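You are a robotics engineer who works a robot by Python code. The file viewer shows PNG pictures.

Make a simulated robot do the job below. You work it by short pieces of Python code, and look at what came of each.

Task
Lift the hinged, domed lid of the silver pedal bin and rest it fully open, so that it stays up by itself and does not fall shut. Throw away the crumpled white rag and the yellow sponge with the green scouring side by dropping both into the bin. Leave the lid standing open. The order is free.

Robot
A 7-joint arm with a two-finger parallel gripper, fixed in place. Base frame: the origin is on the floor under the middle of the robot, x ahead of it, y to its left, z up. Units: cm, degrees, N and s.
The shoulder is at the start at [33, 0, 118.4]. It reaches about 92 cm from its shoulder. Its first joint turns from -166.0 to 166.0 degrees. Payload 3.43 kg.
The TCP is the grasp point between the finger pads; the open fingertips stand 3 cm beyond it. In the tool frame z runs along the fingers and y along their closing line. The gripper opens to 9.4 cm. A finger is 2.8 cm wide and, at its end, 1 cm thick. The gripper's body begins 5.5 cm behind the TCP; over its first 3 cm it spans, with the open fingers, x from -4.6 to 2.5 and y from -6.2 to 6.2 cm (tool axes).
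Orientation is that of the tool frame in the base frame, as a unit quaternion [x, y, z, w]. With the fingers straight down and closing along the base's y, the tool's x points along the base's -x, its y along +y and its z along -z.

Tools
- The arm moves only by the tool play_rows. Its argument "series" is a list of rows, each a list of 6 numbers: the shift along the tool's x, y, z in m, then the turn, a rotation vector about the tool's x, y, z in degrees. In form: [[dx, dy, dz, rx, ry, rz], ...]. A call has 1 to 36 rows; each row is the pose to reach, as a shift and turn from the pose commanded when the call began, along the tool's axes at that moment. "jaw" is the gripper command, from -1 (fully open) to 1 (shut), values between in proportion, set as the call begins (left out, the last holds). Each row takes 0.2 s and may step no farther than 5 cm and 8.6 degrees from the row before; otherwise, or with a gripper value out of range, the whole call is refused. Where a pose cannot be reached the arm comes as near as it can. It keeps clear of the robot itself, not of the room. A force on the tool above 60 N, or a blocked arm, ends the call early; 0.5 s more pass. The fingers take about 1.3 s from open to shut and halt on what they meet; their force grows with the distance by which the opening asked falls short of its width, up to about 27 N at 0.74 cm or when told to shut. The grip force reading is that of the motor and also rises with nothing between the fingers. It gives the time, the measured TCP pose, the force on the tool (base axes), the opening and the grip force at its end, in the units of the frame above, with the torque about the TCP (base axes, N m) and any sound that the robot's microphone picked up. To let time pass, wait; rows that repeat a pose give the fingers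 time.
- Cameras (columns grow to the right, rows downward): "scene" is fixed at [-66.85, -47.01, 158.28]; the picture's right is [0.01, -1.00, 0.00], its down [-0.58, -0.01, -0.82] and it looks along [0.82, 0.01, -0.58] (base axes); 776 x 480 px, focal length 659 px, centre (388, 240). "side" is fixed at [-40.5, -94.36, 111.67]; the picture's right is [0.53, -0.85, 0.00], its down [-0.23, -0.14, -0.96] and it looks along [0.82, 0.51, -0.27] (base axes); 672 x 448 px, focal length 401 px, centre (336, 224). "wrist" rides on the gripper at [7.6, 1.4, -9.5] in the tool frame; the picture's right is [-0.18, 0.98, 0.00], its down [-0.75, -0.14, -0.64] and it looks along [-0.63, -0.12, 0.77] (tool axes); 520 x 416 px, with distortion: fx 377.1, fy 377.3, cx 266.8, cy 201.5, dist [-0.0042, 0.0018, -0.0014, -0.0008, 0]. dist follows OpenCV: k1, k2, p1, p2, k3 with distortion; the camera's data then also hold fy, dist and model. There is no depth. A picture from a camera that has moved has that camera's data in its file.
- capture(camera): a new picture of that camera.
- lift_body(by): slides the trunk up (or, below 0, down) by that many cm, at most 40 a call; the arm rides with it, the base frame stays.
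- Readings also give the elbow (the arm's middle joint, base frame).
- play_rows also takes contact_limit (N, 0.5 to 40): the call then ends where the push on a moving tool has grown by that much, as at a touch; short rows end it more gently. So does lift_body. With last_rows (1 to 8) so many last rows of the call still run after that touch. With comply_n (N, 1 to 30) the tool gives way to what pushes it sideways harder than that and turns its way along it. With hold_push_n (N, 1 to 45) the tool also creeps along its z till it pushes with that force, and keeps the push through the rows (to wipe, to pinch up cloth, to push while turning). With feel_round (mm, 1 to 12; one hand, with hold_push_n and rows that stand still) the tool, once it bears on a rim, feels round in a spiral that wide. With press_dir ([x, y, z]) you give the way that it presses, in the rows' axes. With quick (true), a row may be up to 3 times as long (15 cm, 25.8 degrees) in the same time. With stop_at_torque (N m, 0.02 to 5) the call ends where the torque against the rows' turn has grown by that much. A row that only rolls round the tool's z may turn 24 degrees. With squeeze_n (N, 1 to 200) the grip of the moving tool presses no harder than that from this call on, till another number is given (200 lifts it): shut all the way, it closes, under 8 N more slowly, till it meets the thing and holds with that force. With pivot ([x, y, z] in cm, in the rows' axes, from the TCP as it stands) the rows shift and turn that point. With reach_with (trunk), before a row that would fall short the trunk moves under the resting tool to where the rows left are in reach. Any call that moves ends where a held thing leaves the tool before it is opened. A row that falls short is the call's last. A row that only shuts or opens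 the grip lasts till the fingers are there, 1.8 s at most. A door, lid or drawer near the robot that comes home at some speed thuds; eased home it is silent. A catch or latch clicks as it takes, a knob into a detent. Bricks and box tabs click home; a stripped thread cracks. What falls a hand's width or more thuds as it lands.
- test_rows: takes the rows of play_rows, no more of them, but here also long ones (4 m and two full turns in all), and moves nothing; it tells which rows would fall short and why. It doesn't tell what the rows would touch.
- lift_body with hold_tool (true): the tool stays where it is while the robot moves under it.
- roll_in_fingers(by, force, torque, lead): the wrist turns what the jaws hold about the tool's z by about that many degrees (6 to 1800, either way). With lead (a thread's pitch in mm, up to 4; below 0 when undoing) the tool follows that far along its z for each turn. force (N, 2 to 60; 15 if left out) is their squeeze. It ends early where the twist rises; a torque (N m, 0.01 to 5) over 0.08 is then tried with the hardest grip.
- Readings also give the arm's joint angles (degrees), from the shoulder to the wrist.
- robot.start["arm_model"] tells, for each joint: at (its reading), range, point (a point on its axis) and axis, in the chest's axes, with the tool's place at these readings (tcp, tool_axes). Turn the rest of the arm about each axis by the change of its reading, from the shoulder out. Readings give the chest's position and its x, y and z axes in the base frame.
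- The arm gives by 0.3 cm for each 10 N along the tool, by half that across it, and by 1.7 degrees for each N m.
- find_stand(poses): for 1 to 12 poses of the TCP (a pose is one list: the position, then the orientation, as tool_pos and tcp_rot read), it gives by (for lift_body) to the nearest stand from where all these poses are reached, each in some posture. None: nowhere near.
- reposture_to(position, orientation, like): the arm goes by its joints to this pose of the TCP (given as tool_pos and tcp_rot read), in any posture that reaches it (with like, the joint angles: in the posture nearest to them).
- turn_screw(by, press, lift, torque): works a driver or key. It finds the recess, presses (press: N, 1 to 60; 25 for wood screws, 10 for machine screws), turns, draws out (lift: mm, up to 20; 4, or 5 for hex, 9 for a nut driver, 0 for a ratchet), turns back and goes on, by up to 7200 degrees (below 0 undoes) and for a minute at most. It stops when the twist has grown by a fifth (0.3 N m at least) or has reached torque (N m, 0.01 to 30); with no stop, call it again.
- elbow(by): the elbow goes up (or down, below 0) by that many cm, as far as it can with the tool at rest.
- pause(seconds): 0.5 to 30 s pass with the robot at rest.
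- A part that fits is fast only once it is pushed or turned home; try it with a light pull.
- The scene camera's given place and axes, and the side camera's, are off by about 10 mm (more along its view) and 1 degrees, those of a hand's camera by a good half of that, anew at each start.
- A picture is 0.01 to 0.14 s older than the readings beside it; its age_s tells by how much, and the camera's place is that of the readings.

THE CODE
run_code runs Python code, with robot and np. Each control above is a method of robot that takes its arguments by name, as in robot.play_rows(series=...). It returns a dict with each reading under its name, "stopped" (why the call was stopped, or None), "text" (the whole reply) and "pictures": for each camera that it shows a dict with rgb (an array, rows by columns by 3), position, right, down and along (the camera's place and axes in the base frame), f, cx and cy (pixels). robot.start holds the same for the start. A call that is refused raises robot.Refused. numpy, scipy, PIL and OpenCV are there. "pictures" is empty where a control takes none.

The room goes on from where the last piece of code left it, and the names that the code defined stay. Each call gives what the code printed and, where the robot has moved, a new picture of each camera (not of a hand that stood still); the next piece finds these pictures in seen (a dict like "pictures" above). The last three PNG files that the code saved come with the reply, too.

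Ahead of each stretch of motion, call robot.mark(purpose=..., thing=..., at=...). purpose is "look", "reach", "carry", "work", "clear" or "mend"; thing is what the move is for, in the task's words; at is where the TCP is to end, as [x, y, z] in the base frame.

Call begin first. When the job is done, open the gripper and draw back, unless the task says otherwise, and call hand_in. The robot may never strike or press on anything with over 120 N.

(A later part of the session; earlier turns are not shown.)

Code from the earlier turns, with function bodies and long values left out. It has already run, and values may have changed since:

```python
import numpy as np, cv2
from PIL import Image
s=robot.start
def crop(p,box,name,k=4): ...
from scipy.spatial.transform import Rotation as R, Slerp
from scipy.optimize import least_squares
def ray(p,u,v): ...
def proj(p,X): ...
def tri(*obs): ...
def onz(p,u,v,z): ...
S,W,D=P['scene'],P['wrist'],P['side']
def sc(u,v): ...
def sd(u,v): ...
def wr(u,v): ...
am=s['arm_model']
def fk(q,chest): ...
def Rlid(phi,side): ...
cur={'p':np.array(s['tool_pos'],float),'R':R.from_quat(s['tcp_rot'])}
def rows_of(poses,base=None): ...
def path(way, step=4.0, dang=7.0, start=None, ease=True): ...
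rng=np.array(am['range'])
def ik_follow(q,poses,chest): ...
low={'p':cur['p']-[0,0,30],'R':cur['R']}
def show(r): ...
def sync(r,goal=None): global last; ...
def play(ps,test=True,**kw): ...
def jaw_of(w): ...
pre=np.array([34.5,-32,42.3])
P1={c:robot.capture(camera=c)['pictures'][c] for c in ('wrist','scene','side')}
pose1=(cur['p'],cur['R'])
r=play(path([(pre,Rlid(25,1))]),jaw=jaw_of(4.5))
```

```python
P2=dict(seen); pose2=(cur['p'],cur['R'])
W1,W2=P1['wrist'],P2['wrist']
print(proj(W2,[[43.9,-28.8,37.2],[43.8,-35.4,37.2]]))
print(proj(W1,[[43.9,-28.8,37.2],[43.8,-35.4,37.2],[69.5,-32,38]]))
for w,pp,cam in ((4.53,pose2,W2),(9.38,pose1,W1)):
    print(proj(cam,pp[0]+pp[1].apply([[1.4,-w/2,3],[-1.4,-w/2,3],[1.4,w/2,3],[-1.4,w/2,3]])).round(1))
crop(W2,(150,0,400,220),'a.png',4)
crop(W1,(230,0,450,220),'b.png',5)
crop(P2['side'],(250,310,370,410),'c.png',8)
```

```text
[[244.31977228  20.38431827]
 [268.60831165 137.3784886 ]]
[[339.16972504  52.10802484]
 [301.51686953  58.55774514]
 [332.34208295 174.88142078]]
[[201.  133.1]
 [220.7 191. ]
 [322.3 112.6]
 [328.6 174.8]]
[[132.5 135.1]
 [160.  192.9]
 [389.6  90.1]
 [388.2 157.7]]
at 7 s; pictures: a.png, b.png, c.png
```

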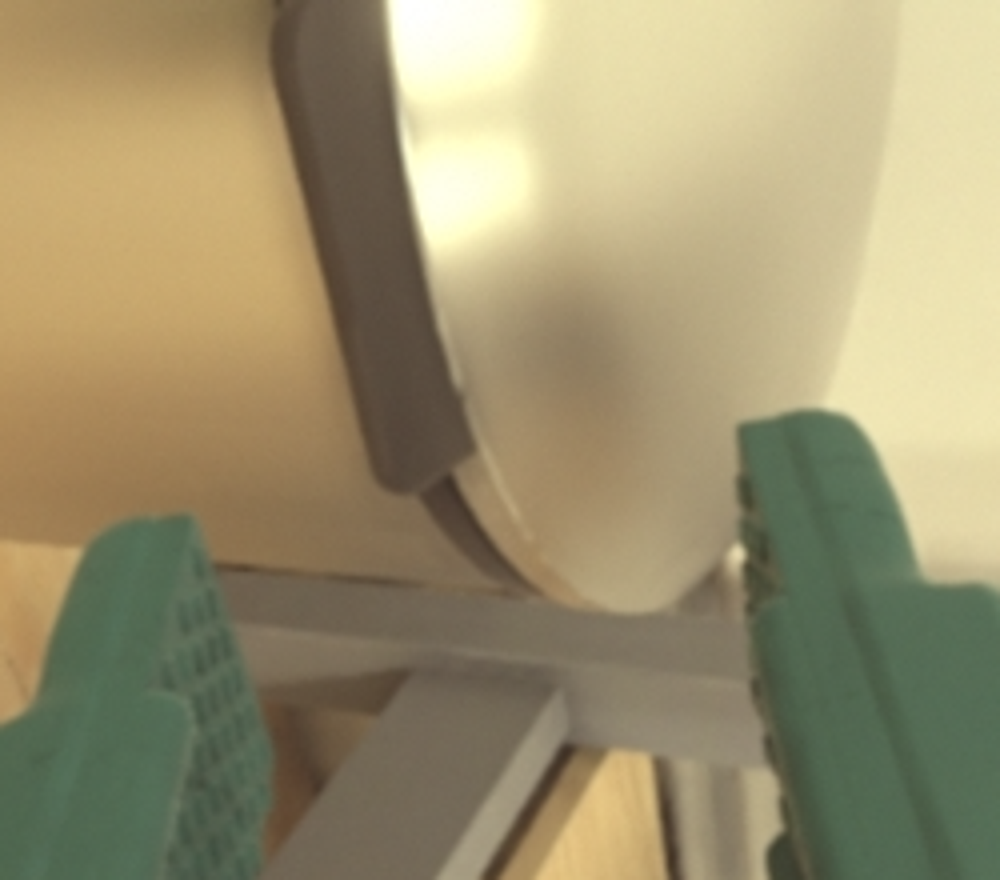

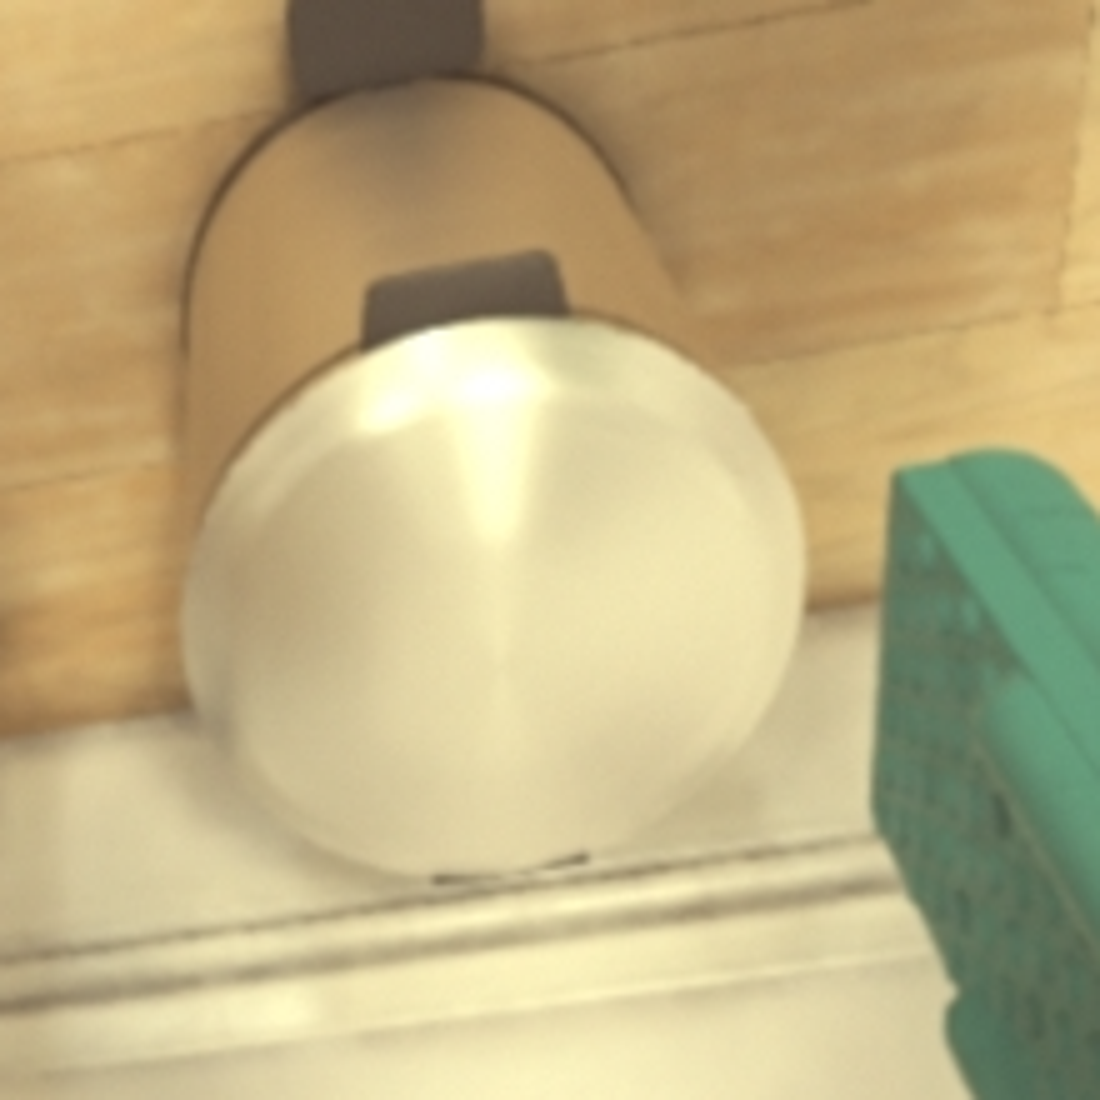

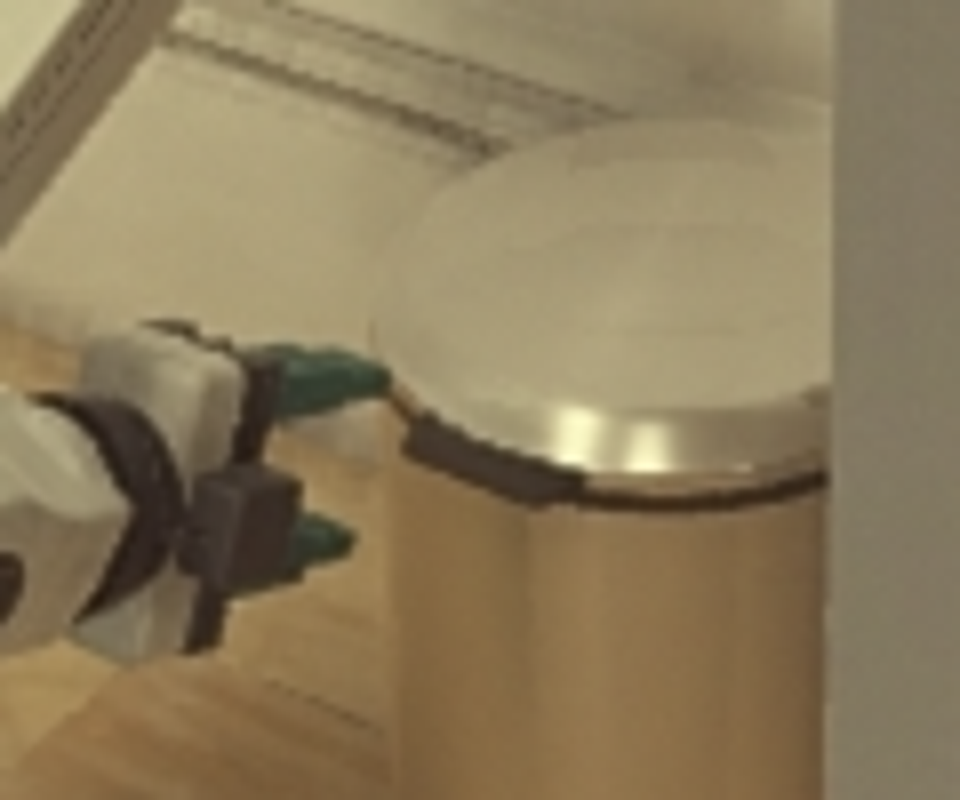

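```python
pose0=(np.array(s['tool_pos']),R.from_quat(s['tcp_rot']))
for cam,pp in ((W,pose0),(W1,pose1),(W2,pose2)):
    print(pp[1].inv().apply(cam['position']-pp[0]).round(2),pp[1].inv().apply([cam['right'],cam['down'],cam['along']]).round(4).tolist())
Image.fromarray(W1['rgb']).resize((1040,832),Image.BICUBIC).save('a.png')
Image.fromarray(W['rgb']).resize((1040,832),Image.BICUBIC).save('b.png')
Image.fromarray(W2['rgb']).resize((1040,832),Image.BICUBIC).save('c.png')
```

```text
[ 7.68  1.51 -9.59] [[-0.1878, 0.9822, -0.0016], [-0.7529, -0.145, -0.6419], [-0.6308, -0.1194, 0.7667]]
[ 7.47  1.53 -9.37] [[-0.1862, 0.9825, -0.0017], [-0.7537, -0.1438, -0.6414], [-0.6304, -0.1181, 0.7672]]
[ 7.92  1.47 -9.45] [[-0.1849, 0.9828, 0.0008], [-0.7536, -0.1413, -0.642], [-0.6307, -0.1193, 0.7667]]
at 7 s; pictures: a.png, b.png, c.png
```

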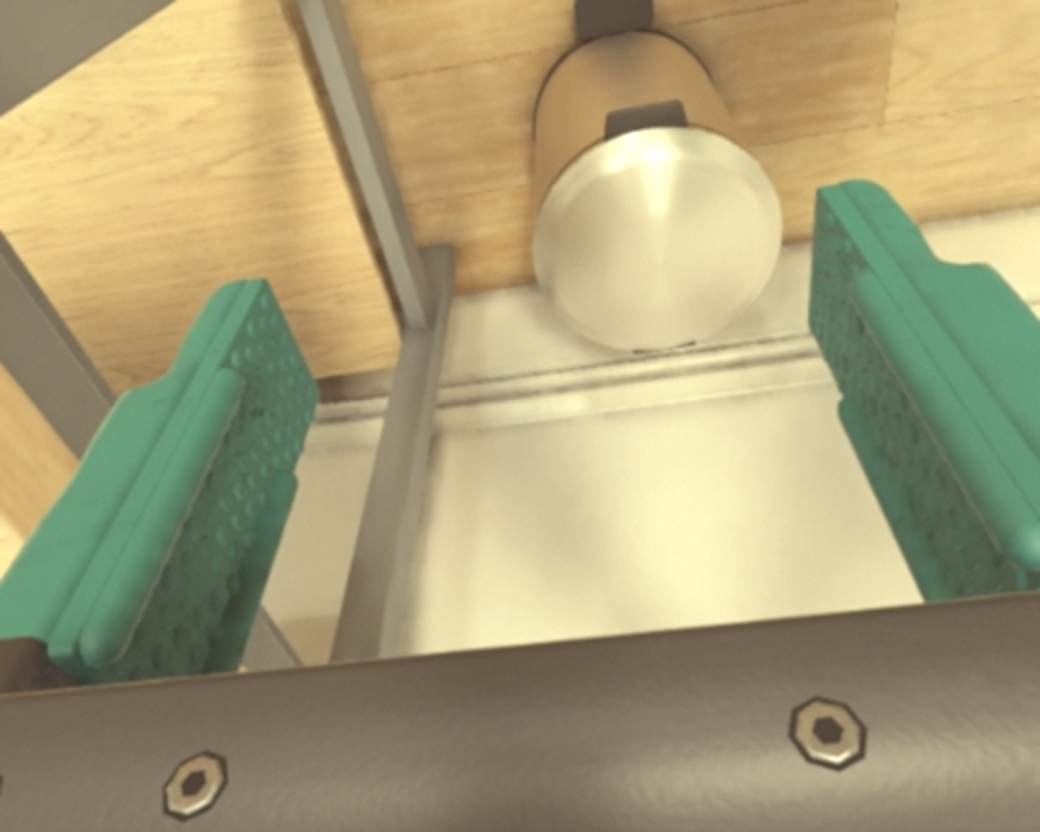

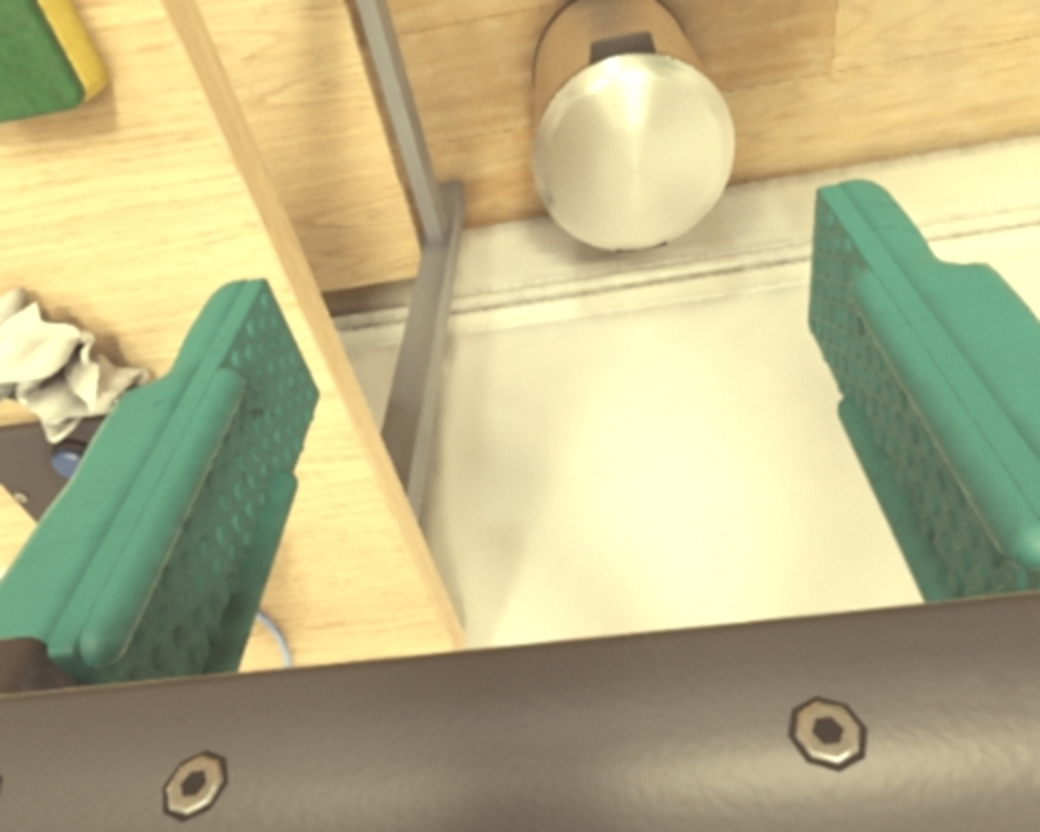

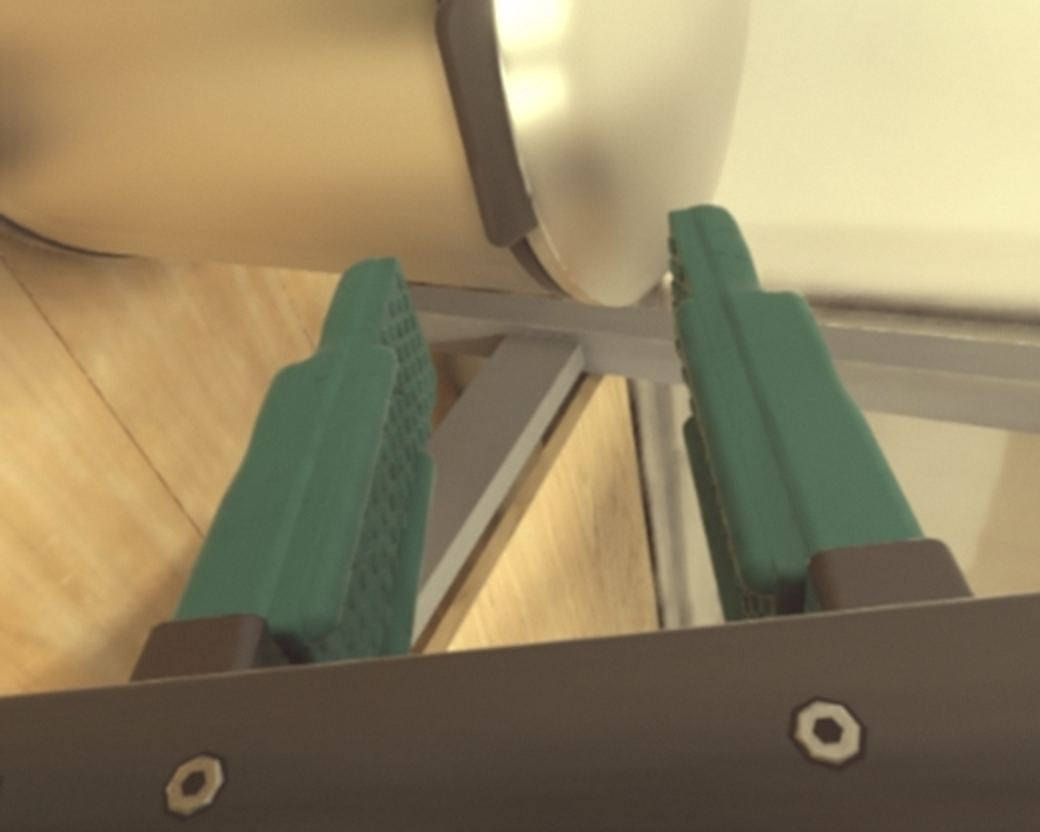

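```python
def adj(p,d):
    M=np.c_[p['right'],p['down'],p['along']]; M2=M@R.from_rotvec(np.radians(d[3:6])).as_matrix()
    q=dict(p); q['position']=p['position']+M@d[:3]; q['right'],q['down'],q['along']=M2.T; return q
cams={'S':(S,'s'),'D':(D,'d'),'W':(W,'w'),'W1':(W1,'w'),'W2':(W2,'w')}
pts={'A':{'S':(318.7,382.3),'W':(325,15.4),'W1':(340,49),'W2':(221,3.5),'D':(299.6,365.8)},
'B':{'S':(346.8,383.2),'W':(295.3,21.3),'W1':(303.2,56),'W2':(247.2,124.6),'D':(315.8,372.4)},
'C':{'S':(348.2,375.2),'W':(294.8,32),'W1':(301.8,70),'W2':(268.6,112.6),'D':(322.7,369.4)},
'F':{'W':(416.3,35),'W1':(441.8,61),'S':(227.3,407.3)},
'apex':{'S':(336.7,331.5),'W':(317.8,86),'W1':(329.5,132)},
'h+':{'W':(333,121.5),'W1':(347,171),'S':(321,310)},
'h-':{'W':(307.6,125.3),'W1':(316.4,175.8),'S':(353,310.5)},
'spBL':{'S':sc(121,374)[1:],'D':sd(215,228)[1:],'W':wr(162,215)[1:]},
'spFL':{'S':sc(138,541)[1:],'D':sd(98,280)[1:]},
'spFR':{'S':sc(333,543)[1:],'D':sd(252,305)[1:]},
'spBR':{'S':sc(300,376)[1:],'D':sd(366,247)[1:]},
'spbot':{'S':sc(324,608)[1:],'D':sd(252,390)[1:]},
'btn':{'S':sc(432,104)[1:],'D':sd(724,192)[1:],'W':wr(135,928)[1:]},
'screw':{'S':sc(564,92)[1:],'D':sd(879,213)[1:],'W':wr(41,997)[1:]},
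'monTL':{'S':(473,92),'D':(422,118)}}
Wt=dict(W); Wt.update(position=np.array([7.62,1.44,-9.48]),right=np.array([-.1863,.9825,-.001]),down=np.array([-.7534,-.1434,-.6418]),along=np.array([-.6306,-.1189,.7669]))
fing=[(9.38,1,-1,(132.3,139.5)),(9.38,-1,-1,(159.5,196)),(9.38,1,1,(408.5,94)),(9.38,-1,1,(404,161)),(4.53,1,-1,(197.5,128.8)),(4.53,1,1,(334.3,106.3)),(4.53,-1,-1,(218,188))]
known=[('S',pose0[0]+pose0[1].apply([1.0,5.2,3]),(314,121.5)),('S',pose0[0]+pose0[1].apply([1.0,-5.2,3]),(381.3,123)),
('D',pose0[0]+pose0[1].apply([0,5.2,3]),(257.5,90.5)),('D',pose0[0]+pose0[1].apply([0,-5.2,3]),(297.5,89.5)),
('D',pose2[0]+pose2[1].apply([-1.3,2.6,3]),(298.4,357.2)),('D',pose2[0]+pose2[1].apply([-1.3,-2.5,3]),(294,377))]
def solve():
    names=list(pts); wn=[c for c in cams if cams[c][1]=='w']
    X0=np.array([tri(*[(cams[c][0],*uv) for c,uv in pts[n].items()])[0] for n in names])
    def unpack(x):
        d={'s':x[:6],'d':x[6:12],'w':x[12:18]}; f=x[18:21]; nz=x[21:21+6*len(wn)].reshape(-1,6); X=x[21+6*len(wn):].reshape(-1,3)
        C={c:adj(p,d[k]+(nz[wn.index(c)] if k=='w' else 0)) for c,(p,k) in cams.items()}
        return d,f,nz,X,C
    def res(x):
        d,f,nz,X,C=unpack(x); o=[d['s']/[.7,.7,1.2,.7,.7,.7],d['d']/[.7,.7,1.2,.7,.7,.7],d['w']/[.4,.4,.7,.4,.4,.4],f/[.15,.15,.1],(nz/[.1,.1,.1,.08,.08,.08]).ravel()]
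        for n,Xi in zip(names,X):
            for c,uv in pts[n].items(): o.append((proj(C[c],Xi)[0]-uv)/max(1,377*.12/np.linalg.norm(Xi-C[c]['position'])))
            if n=='F': o.append([Xi[2]/.1])
        wt=adj(Wt,d['w'])
        for w,sx,sy,uv in fing: o.append((proj(wt,[sx*(1.35+f[0]),sy*(w/2+f[1]),3+f[2]])[0]-uv)/1.5)
        for c,Xi,uv in known: o.append((proj(C[c],Xi)[0]-uv)/1.5)
        return np.concatenate(o)
    o=least_squares(res,np.r_[np.zeros(21+6*len(wn)),X0.ravel()],loss='soft_l1')
    d,f,nz,X,C=unpack(o.x); sd_=np.sqrt(np.diag(np.linalg.inv(o.jac.T@o.jac)))[21+6*len(wn):].reshape(-1,3)
    print('cost',o.cost,{k:v.round(2) for k,v in d.items()},f.round(2))
    for n,Xi,e in zip(names,X,sd_): print(n,Xi.round(2),e.round(2))
    return d,dict(zip(names,X)),C
cal,XX,C=solve()
zl=XX['C'][2]
rim=[(185,610),(210,725),(290,825),(400,874),(640,830),(745,745),(804,570),(775,445),(690,362),(600,323),(500,317),(400,337),(300,392),(225,478)]
Q=np.array([onz(C['W1'],230+u/5-.4,v/5-.4,zl+.3) for u,v in rim])
o=least_squares(lambda x:np.hypot(Q[:,0]-x[0],Q[:,1]-x[1])-x[2],[57,-32,11]);print('lid',o.x,o.fun.round(2))
print('wall/floor',onz(C['W1'],391,122,0),onz(C['W1'],231,147,0),onz(C['S'],280,369.5,0),onz(C['S'],410,372.7,0))
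```

```text
cost 18.807731391763006 {'s': array([-0.54, -0.78, -1.6 , -0.39,  0.01, -0.88]), 'd': array([ 0.18,  0.49,  0.71, -0.39,  0.25,  0.26]), 'w': array([-0.26, -0.26,  0.78, -0.31,  0.38, -0.23])} [-0.02  0.1  -0.02]
A [ 44.65 -28.43  35.37] [0.34 0.17 0.29]
B [ 44.6  -35.13  35.3 ] [0.29 0.21 0.26]
C [ 46.97 -35.62  35.52] [0.29 0.2  0.24]
F [65.4   3.48  0.  ] [0.43 0.37 0.1 ]
apex [ 59.02 -31.81  38.89] [0.73 0.25 0.96]
h+ [ 71.45 -28.29  35.34] [0.88 0.33 1.06]
h- [ 71.28 -35.25  35.59] [0.88 0.28 1.06]
spBL [ 27.6  -58.76  93.15] [0.18 0.18 0.24]
spFL [ 18.59 -58.68  92.86] [0.47 0.23 0.36]
spFR [ 18.3  -65.01  93.03] [0.44 0.23 0.34]
spBR [ 27.75 -65.    93.07] [0.46 0.23 0.32]
spbot [ 18.47 -65.04  90.05] [0.45 0.23 0.37]
btn [ 48.26 -72.89  92.21] [0.33 0.28 0.28]
screw [ 51.44 -78.91  91.27] [0.37 0.32 0.3 ]
monTL [ 52.41 -60.91 109.17] [0.7  0.29 0.28]
lid [ 58.89881675 -31.72198335  12.45937202] [-0.08 -0.24 -0.04  0.17  0.01  0.13 -0.16 -0.02 -0.08  0.01 -0.    0.09
  0.14  0.07]
wall/floor [81.92 -9.67  0.  ] [ 81.88 -59.96   0.  ] [ 81.53 -10.19   0.  ] [ 81.52 -52.53   0.  ]
at 7 s; pictures: none, as the robot has not moved
```

```python
robot.mark(purpose='reach',thing='lid of the silver pedal bin',at=[44.2,-31.8,37.2])
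r=play(path([([41.2,-31.8,37.9],Rlid(25,1))],step=2.2))
```

```text
{'stopped': None, 'time': 9.1, 'tool_pos': [41.26, -31.71, 37.94], 'tcp_rot': [0.595, 0.598, 0.379, 0.381], 'wrist_force': [1.1, 0.6, -0.1], 'wrist_torque': [0.02, -0.01, -0.01], 'gripper_width': 4.53, 'grasp_force': 0.2, 'joint angles': [63.7, 57.8, 146.6, 89.7, 126.9, 109.0, 80.4], 'elbow': [44.09, -27.72, 73.39], 'chest position': [32.94, 0.04, 95.43]}
["joints allow a turn about the tool's z of: [90.0, -260.0]"]
err [0.06 0.09 0.04] [-0.27  0.    0.12]
at 9 s; pictures: scene, wrist, side
```

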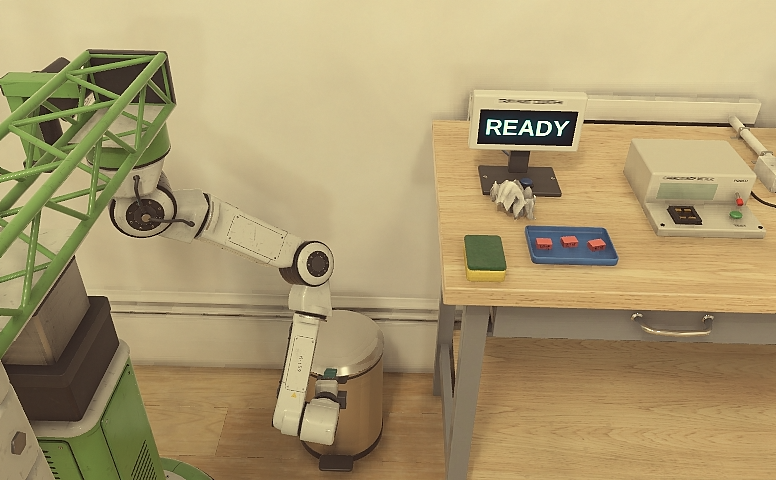

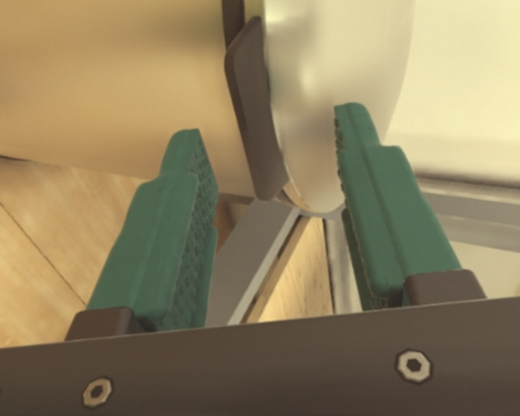

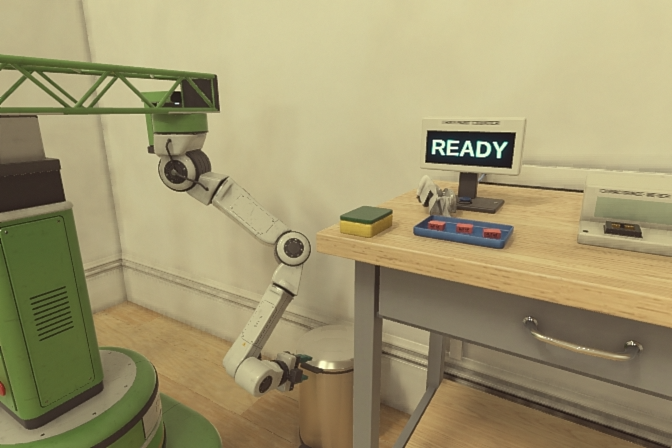

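```python
P3=dict(seen); pose3=(cur['p'],cur['R']); W3=P3['wrist']
def overlay(p,lines,box,name,k=4):
    im=np.array(Image.fromarray(p['rgb']).crop(box).resize(((box[2]-box[0])*k,(box[3]-box[1])*k),Image.BICUBIC))
    cols=[(255,0,0),(0,0,255),(0,200,0),(255,0,255),(0,200,200),(255,128,0)]
    for i,L in enumerate(lines):
        uv=((proj(p,L)-box[:2]+.5)*k).astype(np.int32); cv2.polylines(im,[uv],False,cols[i%6],1,cv2.LINE_AA)
    Image.fromarray(im).save(name)
def circ(c,r): 
    t=np.linspace(0,2*np.pi,120); return np.array(c)+r*np.c_[np.cos(t),np.sin(t),0*t]
tab=np.array([[47,-27.95,35.5],[44.63,-28.43,35.5],[44.6,-35.13,35.5],[47,-35.62,35.5]])
overlay(adj(W3,cal['w']),[tab,circ([58.9,-31.75,35.2],12.45),circ([58.9,-31.75,37.3],10.5),circ([58.9,-31.75,38.9],.3)],(170,0,430,230),'a.png')
```

```text
at 9 s; pictures: a.png
```

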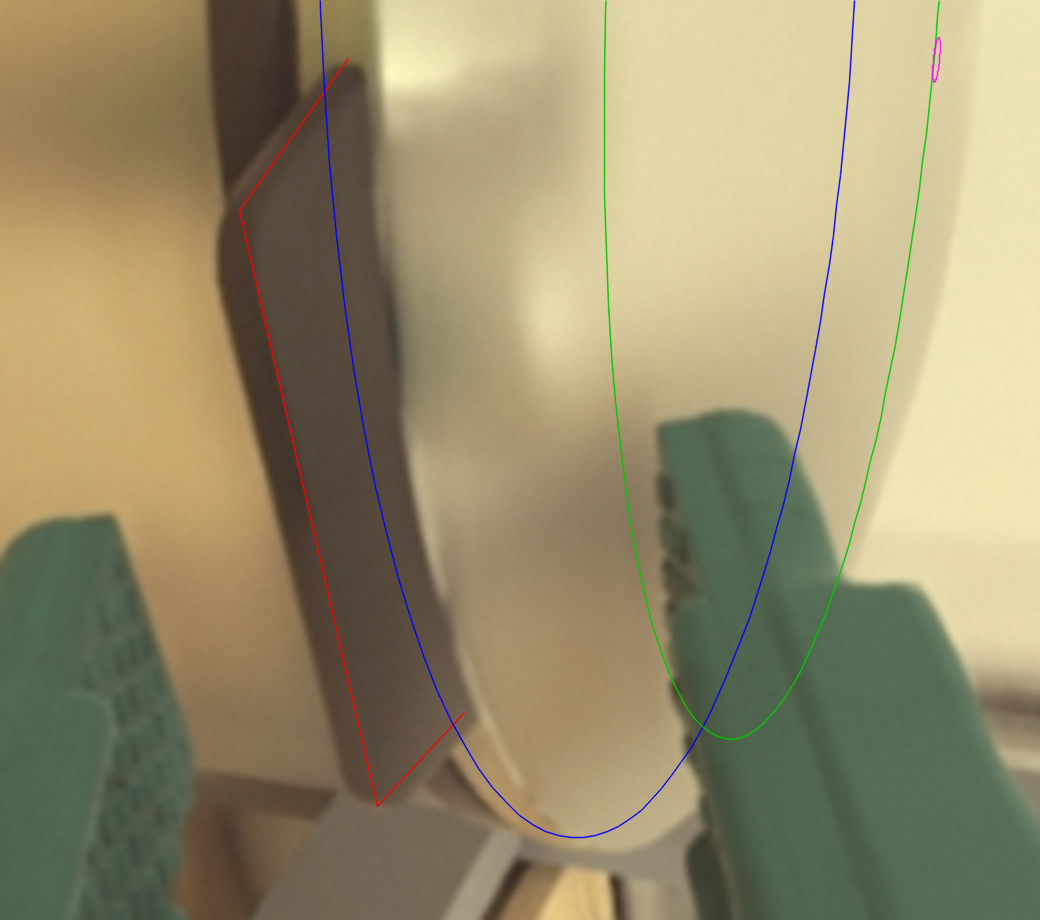

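```python
H=np.array([71.3,-31.8,35.15]); Ltab=26.7
def lidpose(a,phi,g,d,dn=0):
    A=np.radians(a); er=np.array([-np.cos(A),0,np.sin(A)]); en=np.array([np.sin(A),0,np.cos(A)])
    tip=H+er*(Ltab-d)+en*(dn-d*max(0,np.tan(np.radians(phi-a))))
    Rr=Rlid(phi,1); return tip-Rr.apply([0,-(g/2+.1),3]),Rr
print(lidpose(0,25,4.5,1.35,-.6)[0])
r=play(path([lidpose(0,25,4.5,1.35,-.6)],step=.8,ease=False),contact_limit=4)
if r and r['stopped'] is None:
    way=[lidpose(a,25+a*.48,4.5,np.interp(a,[0,8,25],[1.35,1.45,1.8])) for a in (2,5,10,15,20,25,30,35,40,45,50)]
    robot.mark(purpose='work',thing='lid of the silver pedal bin',at=way[-1][0].round(1).tolist())
    r=play(path(way,step=1.5))
```

```text
[ 44.22422955 -31.8         37.31816275]
{'stopped': None, 'time': 10.6, 'tool_pos': [44.11, -31.89, 37.46], 'tcp_rot': [0.597, 0.596, 0.382, 0.378], 'wrist_force': [-0.2, -0.5, -0.4], 'wrist_torque': [0.01, 0.02, -0.02], 'gripper_width': 4.53, 'grasp_force': 0.1, 'joint angles': [56.3, 55.6, 146.5, 88.6, 134.8, 110.2, 85.9], 'elbow': [46.99, -25.07, 71.97], 'chest position': [33.06, 0.02, 95.33]}
["joints allow a turn about the tool's z of: [80.0, -260.0]"]
err [-0.11 -0.09  0.14] [0.32 0.   0.11]
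{'stopped': None, 'time': 14.6, 'tool_pos': [55.24, -31.83, 57.87], 'tcp_rot': [0.664, 0.661, 0.244, 0.249], 'wrist_force': [-0.5, 0.9, -0.1], 'wrist_torque': [0.01, 0.0, -0.03], 'gripper_width': 4.57, 'grasp_force': 0.3, 'joint angles': [25.3, 92.3, 140.3, 133.4, 134.8, 94.5, 97.9], 'elbow': [65.58, -18.31, 93.99], 'chest position': [33.1, 0.04, 95.34]}
["joints allow a turn about the tool's z of: [80.0, -290.0]"]
err [ 0.14 -0.03 -0.16] [-0.29  0.18 -0.37]
at 15 s; pictures: scene, wrist, side
```

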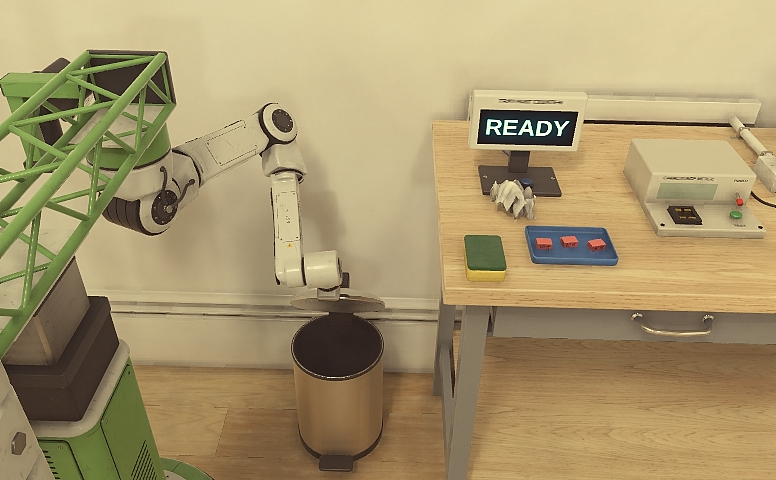

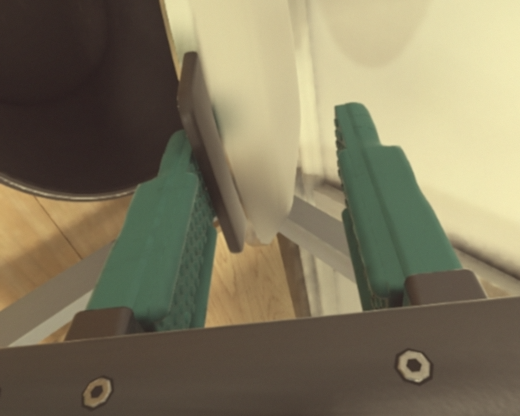

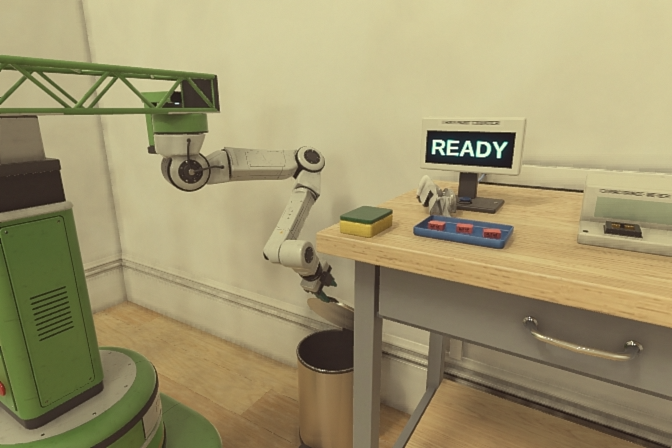

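```python
P4=dict(seen); pose4=(cur['p'],cur['R']); W4=P4['wrist']
wt=adj(Wt,cal['w'])
def lidpts(a,Hh=None):
    Hh=H if Hh is None else Hh
    Rr=R.from_rotvec([0,np.radians(a),0]); f=lambda X:Rr.apply(np.array(X)-Hh)+Hh
    return [f(tab+[0,0,.05]),f(tab-[0,0,.4]),f(circ([58.9,-31.75,35.2],12.3))]
overlay(adj(W4,cal['w']),lidpts(50)+[circ([58.9,-31.75,35],12.2)],(130,20,390,270),'a.png')
overlay(adj(P4['scene'],cal['s']),lidpts(50)+[circ([58.9,-31.75,35],12.2)],(270,260,410,400),'b.png',7)
crop(P4['side'],(270,260,370,390),'c.png',7)
```

```text
at 15 s; pictures: a.png, b.png, c.png
```

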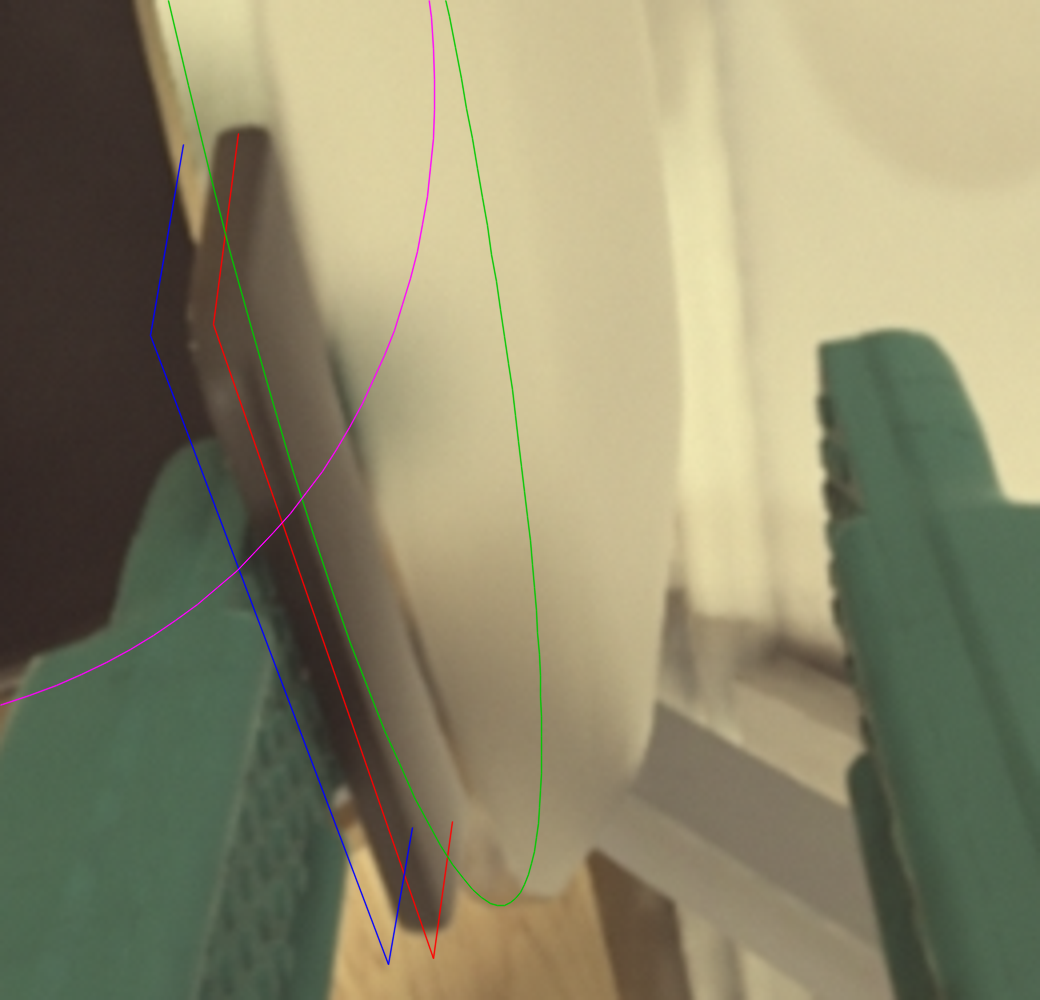

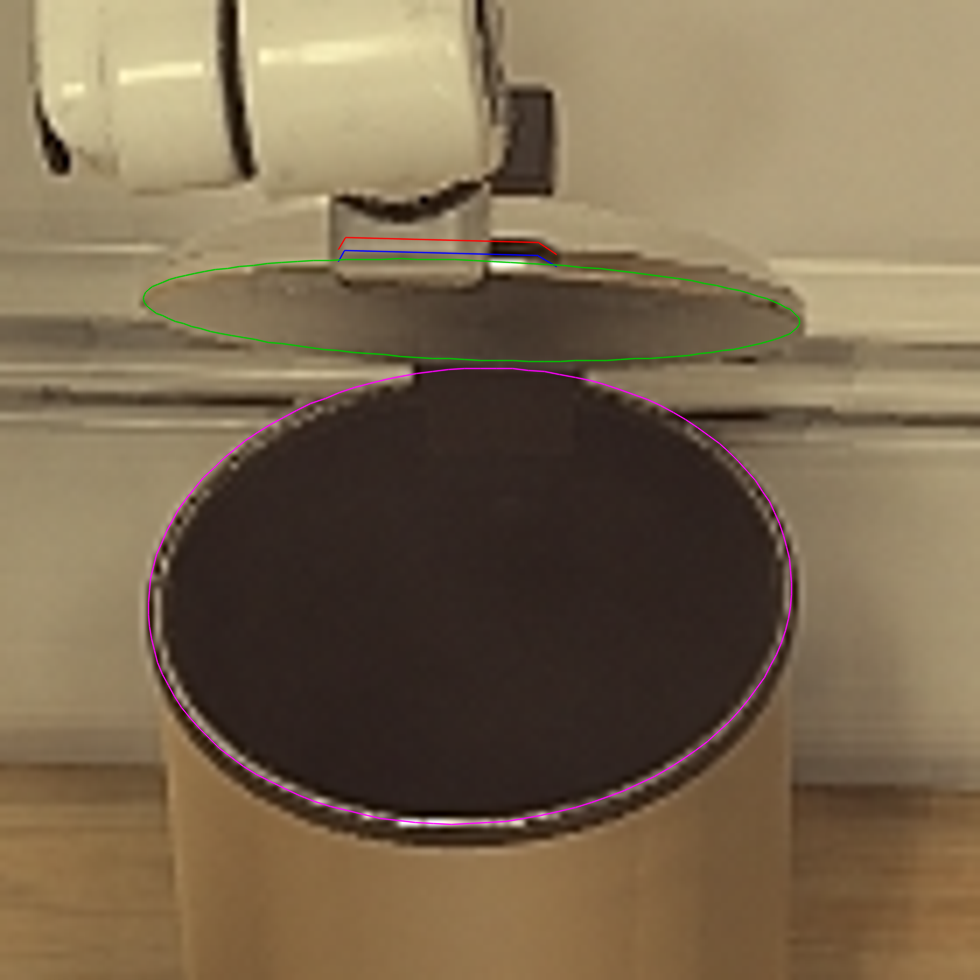

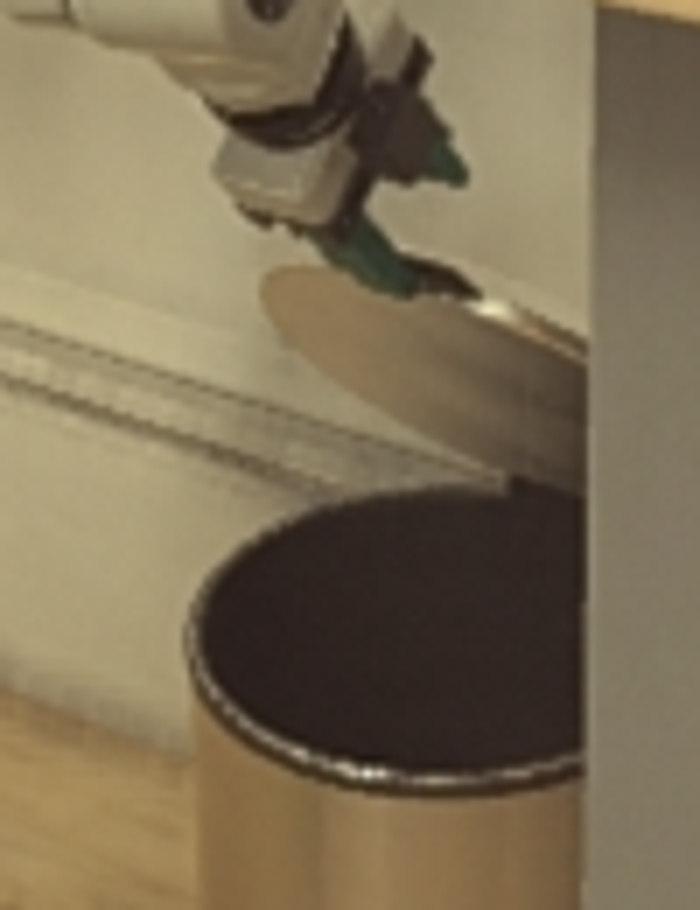

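```python
def wl(x,z): return np.array([[x,y,z] for y in np.linspace(-50,10,12)])
for c,uv in (('W1',(300,207)),('W',(300,156)),('S',(250,292)),('D',(230,291))):
    p=C[c]; u,v=uv
    g=p['rgb'][v-10:v+26,u-2:u+3].astype(float).mean((1,2)); print(c,v-10,g.round().astype(int).tolist())
crop(W1,(210,130,430,250),'a.png',5)
crop(S,(150,270,450,380),'b.png',4)
crop(D,(80,230,300,380),'c.png',5)
```

```text
W1 197 [217, 216, 215, 214, 215, 214, 213, 215, 214, 206, 199, 201, 203, 206, 209, 211, 212, 213, 213, 214, 214, 214, 214, 214, 214, 213, 213, 213, 213, 212, 211, 212, 212, 212, 213, 212]
W 146 [198, 213, 225, 228, 228, 228, 228, 227, 226, 227, 222, 216, 214, 217, 221, 224, 226, 229, 231, 232, 231, 232, 232, 233, 232, 233, 233, 232, 233, 232, 232, 233, 233, 232, 233, 233]
S 282 [162, 162, 162, 162, 162, 161, 160, 159, 157, 157, 153, 158, 177, 157, 159, 161, 163, 166, 165, 167, 165, 163, 145, 122, 126, 125, 130, 151, 152, 173, 149, 150, 147, 79, 81, 140]
D 281 [169, 168, 167, 166, 169, 171, 170, 172, 173, 176, 175, 157, 140, 146, 148, 152, 155, 154, 150, 130, 125, 140, 159, 158, 157, 162, 164, 163, 163, 163, 163, 163, 163, 163, 163, 163]
at 15 s; pictures: a.png, b.png, c.png
```

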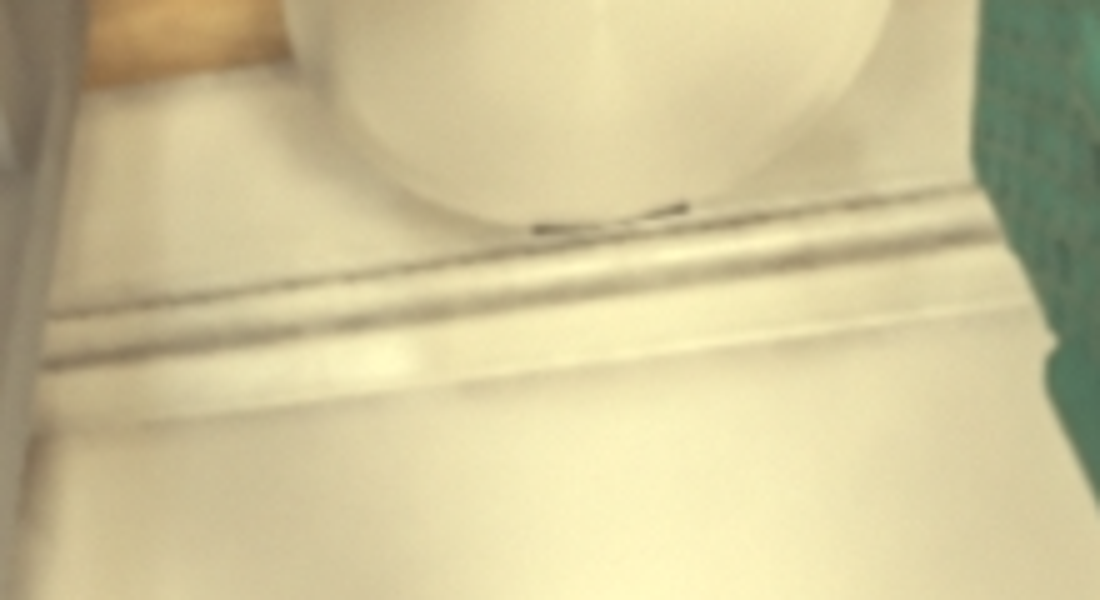

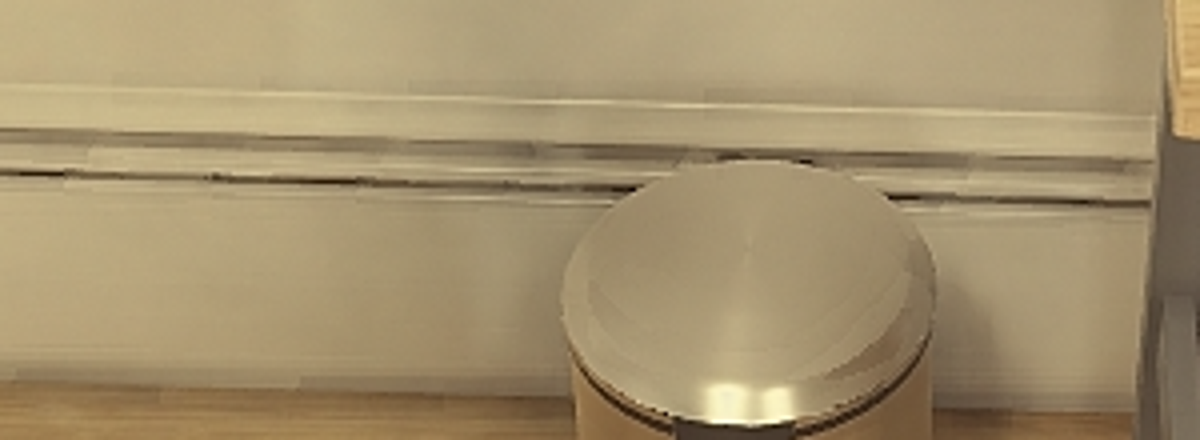

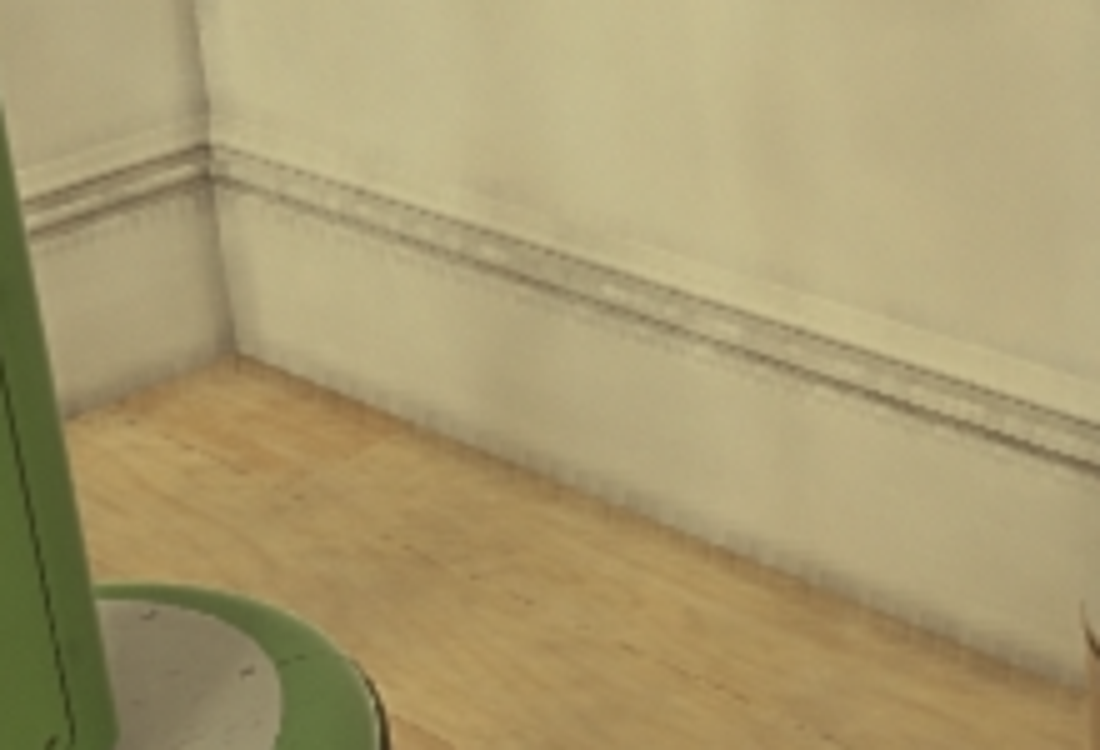

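```python
def tri2(obs):
    A=np.zeros((2,2));b=np.zeros(2)
    for c,u,v in obs:
        o,d=ray(C[c],u,v);o=o[[0,2]];d=d[[0,2]]/np.linalg.norm(d[[0,2]]);M=np.eye(2)-np.outer(d,d);A+=M;b+=M@o
    return np.linalg.solve(A,b)
print('wall',tri2([('W1',300,205.7),('W',300,156.2),('S',320,294.5)]))
H=np.array([71.1,-31.8,35.05]); Ltab=26.5
phi_of=lambda a:np.interp(a,[50,70,85,95,110],[49,61,67,68,68])
for a in (90,95,100,105,108):
    p,q=lidpose(a,phi_of(a),1.8,2.2)
    print(a,p.round(1),'body',(p+q.apply([0,6.2,-5.5])).round(1),'tip',(p+q.apply([0,2.0,3])).round(1),'upper r',np.linalg.norm(p+q.apply([0,1.0,3])-H).round(2))
way=[lidpose(a,phi_of(a),1.8,np.interp(a,[50,70,90],[1.7,1.8,2.2])) for a in range(58,107,4)]
print(robot.test_rows(series=rows_of(way))['text'])
o=ik_follow(last['joint angles'],way,np.array(last['chest position']))
for q,e,pt in o[::3]: print(q.round(),pt[3].round(),pt[5].round())
```

```text
wall [84.61579009 29.74998856]
90 [ 70.9 -31.8  62.5] body [ 74.5 -31.8  70. ] tip [ 73.9 -31.8  60.5] upper r 25.13
95 [ 73.  -31.8  62.4] body [ 76.7 -31.8  69.8] tip [ 76.  -31.8  60.4] upper r 25.27
100 [ 75.1 -31.8  62.1] body [ 78.8 -31.8  69.6] tip [ 78.1 -31.8  60.1] upper r 25.42
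105 [ 77.2 -31.8  61.7] body [ 80.9 -31.8  69.1] tip [ 80.2 -31.8  59.6] upper r 25.55
108 [ 78.4 -31.8  61.3] body [ 82.1 -31.8  68.7] tip [ 81.4 -31.8  59.3] upper r 25.63
every row is in reach
[ 21.  95. 138. 134. 133.  88. 103.] [ 67. -15.  96.] [ 45. -32.  76.]
[ 12. 101. 134. 132. 129.  76. 115.] [ 69. -10. 100.] [ 52. -32.  79.]
[  6. 104. 132. 127. 124.  67. 127.] [ 69.  -7. 102.] [ 59. -32.  81.]
[  3. 105. 131. 120. 119.  61. 137.] [ 69.  -5. 102.] [ 65. -32.  81.]
[  3. 103. 132. 111. 117.  57. 144.] [ 70.  -5. 102.] [ 70. -32.  81.]
at 15 s; pictures: scene, wrist, side
```

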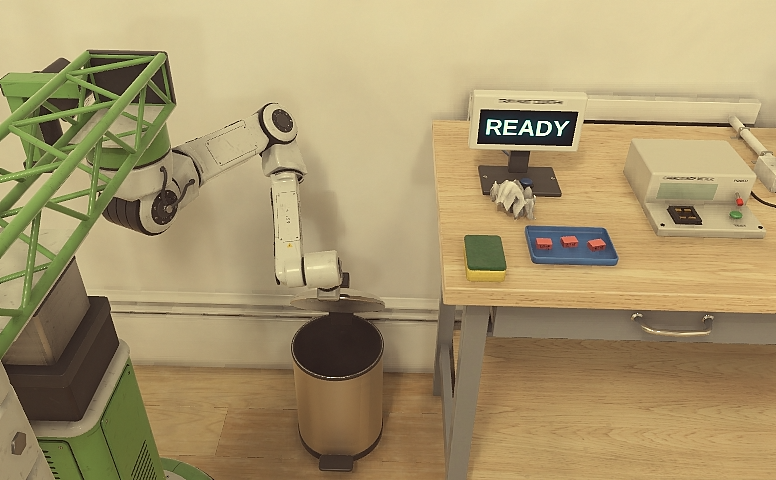

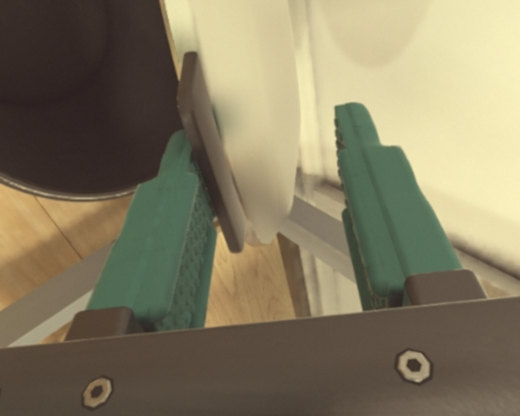

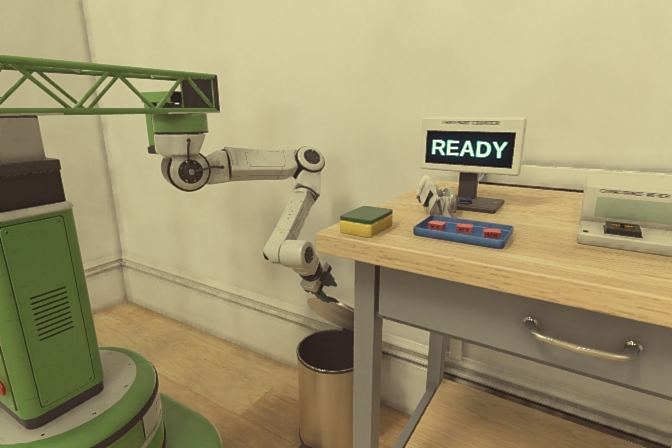

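```python
g=2.0
dep=lambda a:np.interp(a,[50,70,90,105],[1.7,1.8,2.2,2.45])
way=[lidpose(a,phi_of(a),g,dep(a)) for a in (60,65,70,75,80,85,89,92)]
robot.mark(purpose='work',thing='lid of the silver pedal bin',at=way[-1][0].round(1).tolist())
r=play(path(way,step=1.4),jaw=jaw_of(g))
```

```text
{'stopped': None, 'time': 17.9, 'tool_pos': [71.87, -31.81, 63.11], 'tcp_rot': [0.693, 0.693, 0.139, 0.142], 'wrist_force': [1.2, 0.8, 11.6], 'wrist_torque': [-0.03, -0.03, 0.02], 'gripper_width': 1.87, 'grasp_force': 0.0, 'joint angles': [1.5, 102.5, 128.1, 121.1, 120.9, 65.0, 136.8], 'elbow': [69.5, -3.94, 101.25], 'chest position': [33.03, 0.09, 95.47]}
["joints allow a turn about the tool's z of: [40.0, -360.0]"]
err [ 0.04 -0.01  0.62] [-0.24 -0.62 -0.05]
at 18 s; pictures: scene, wrist, side
```

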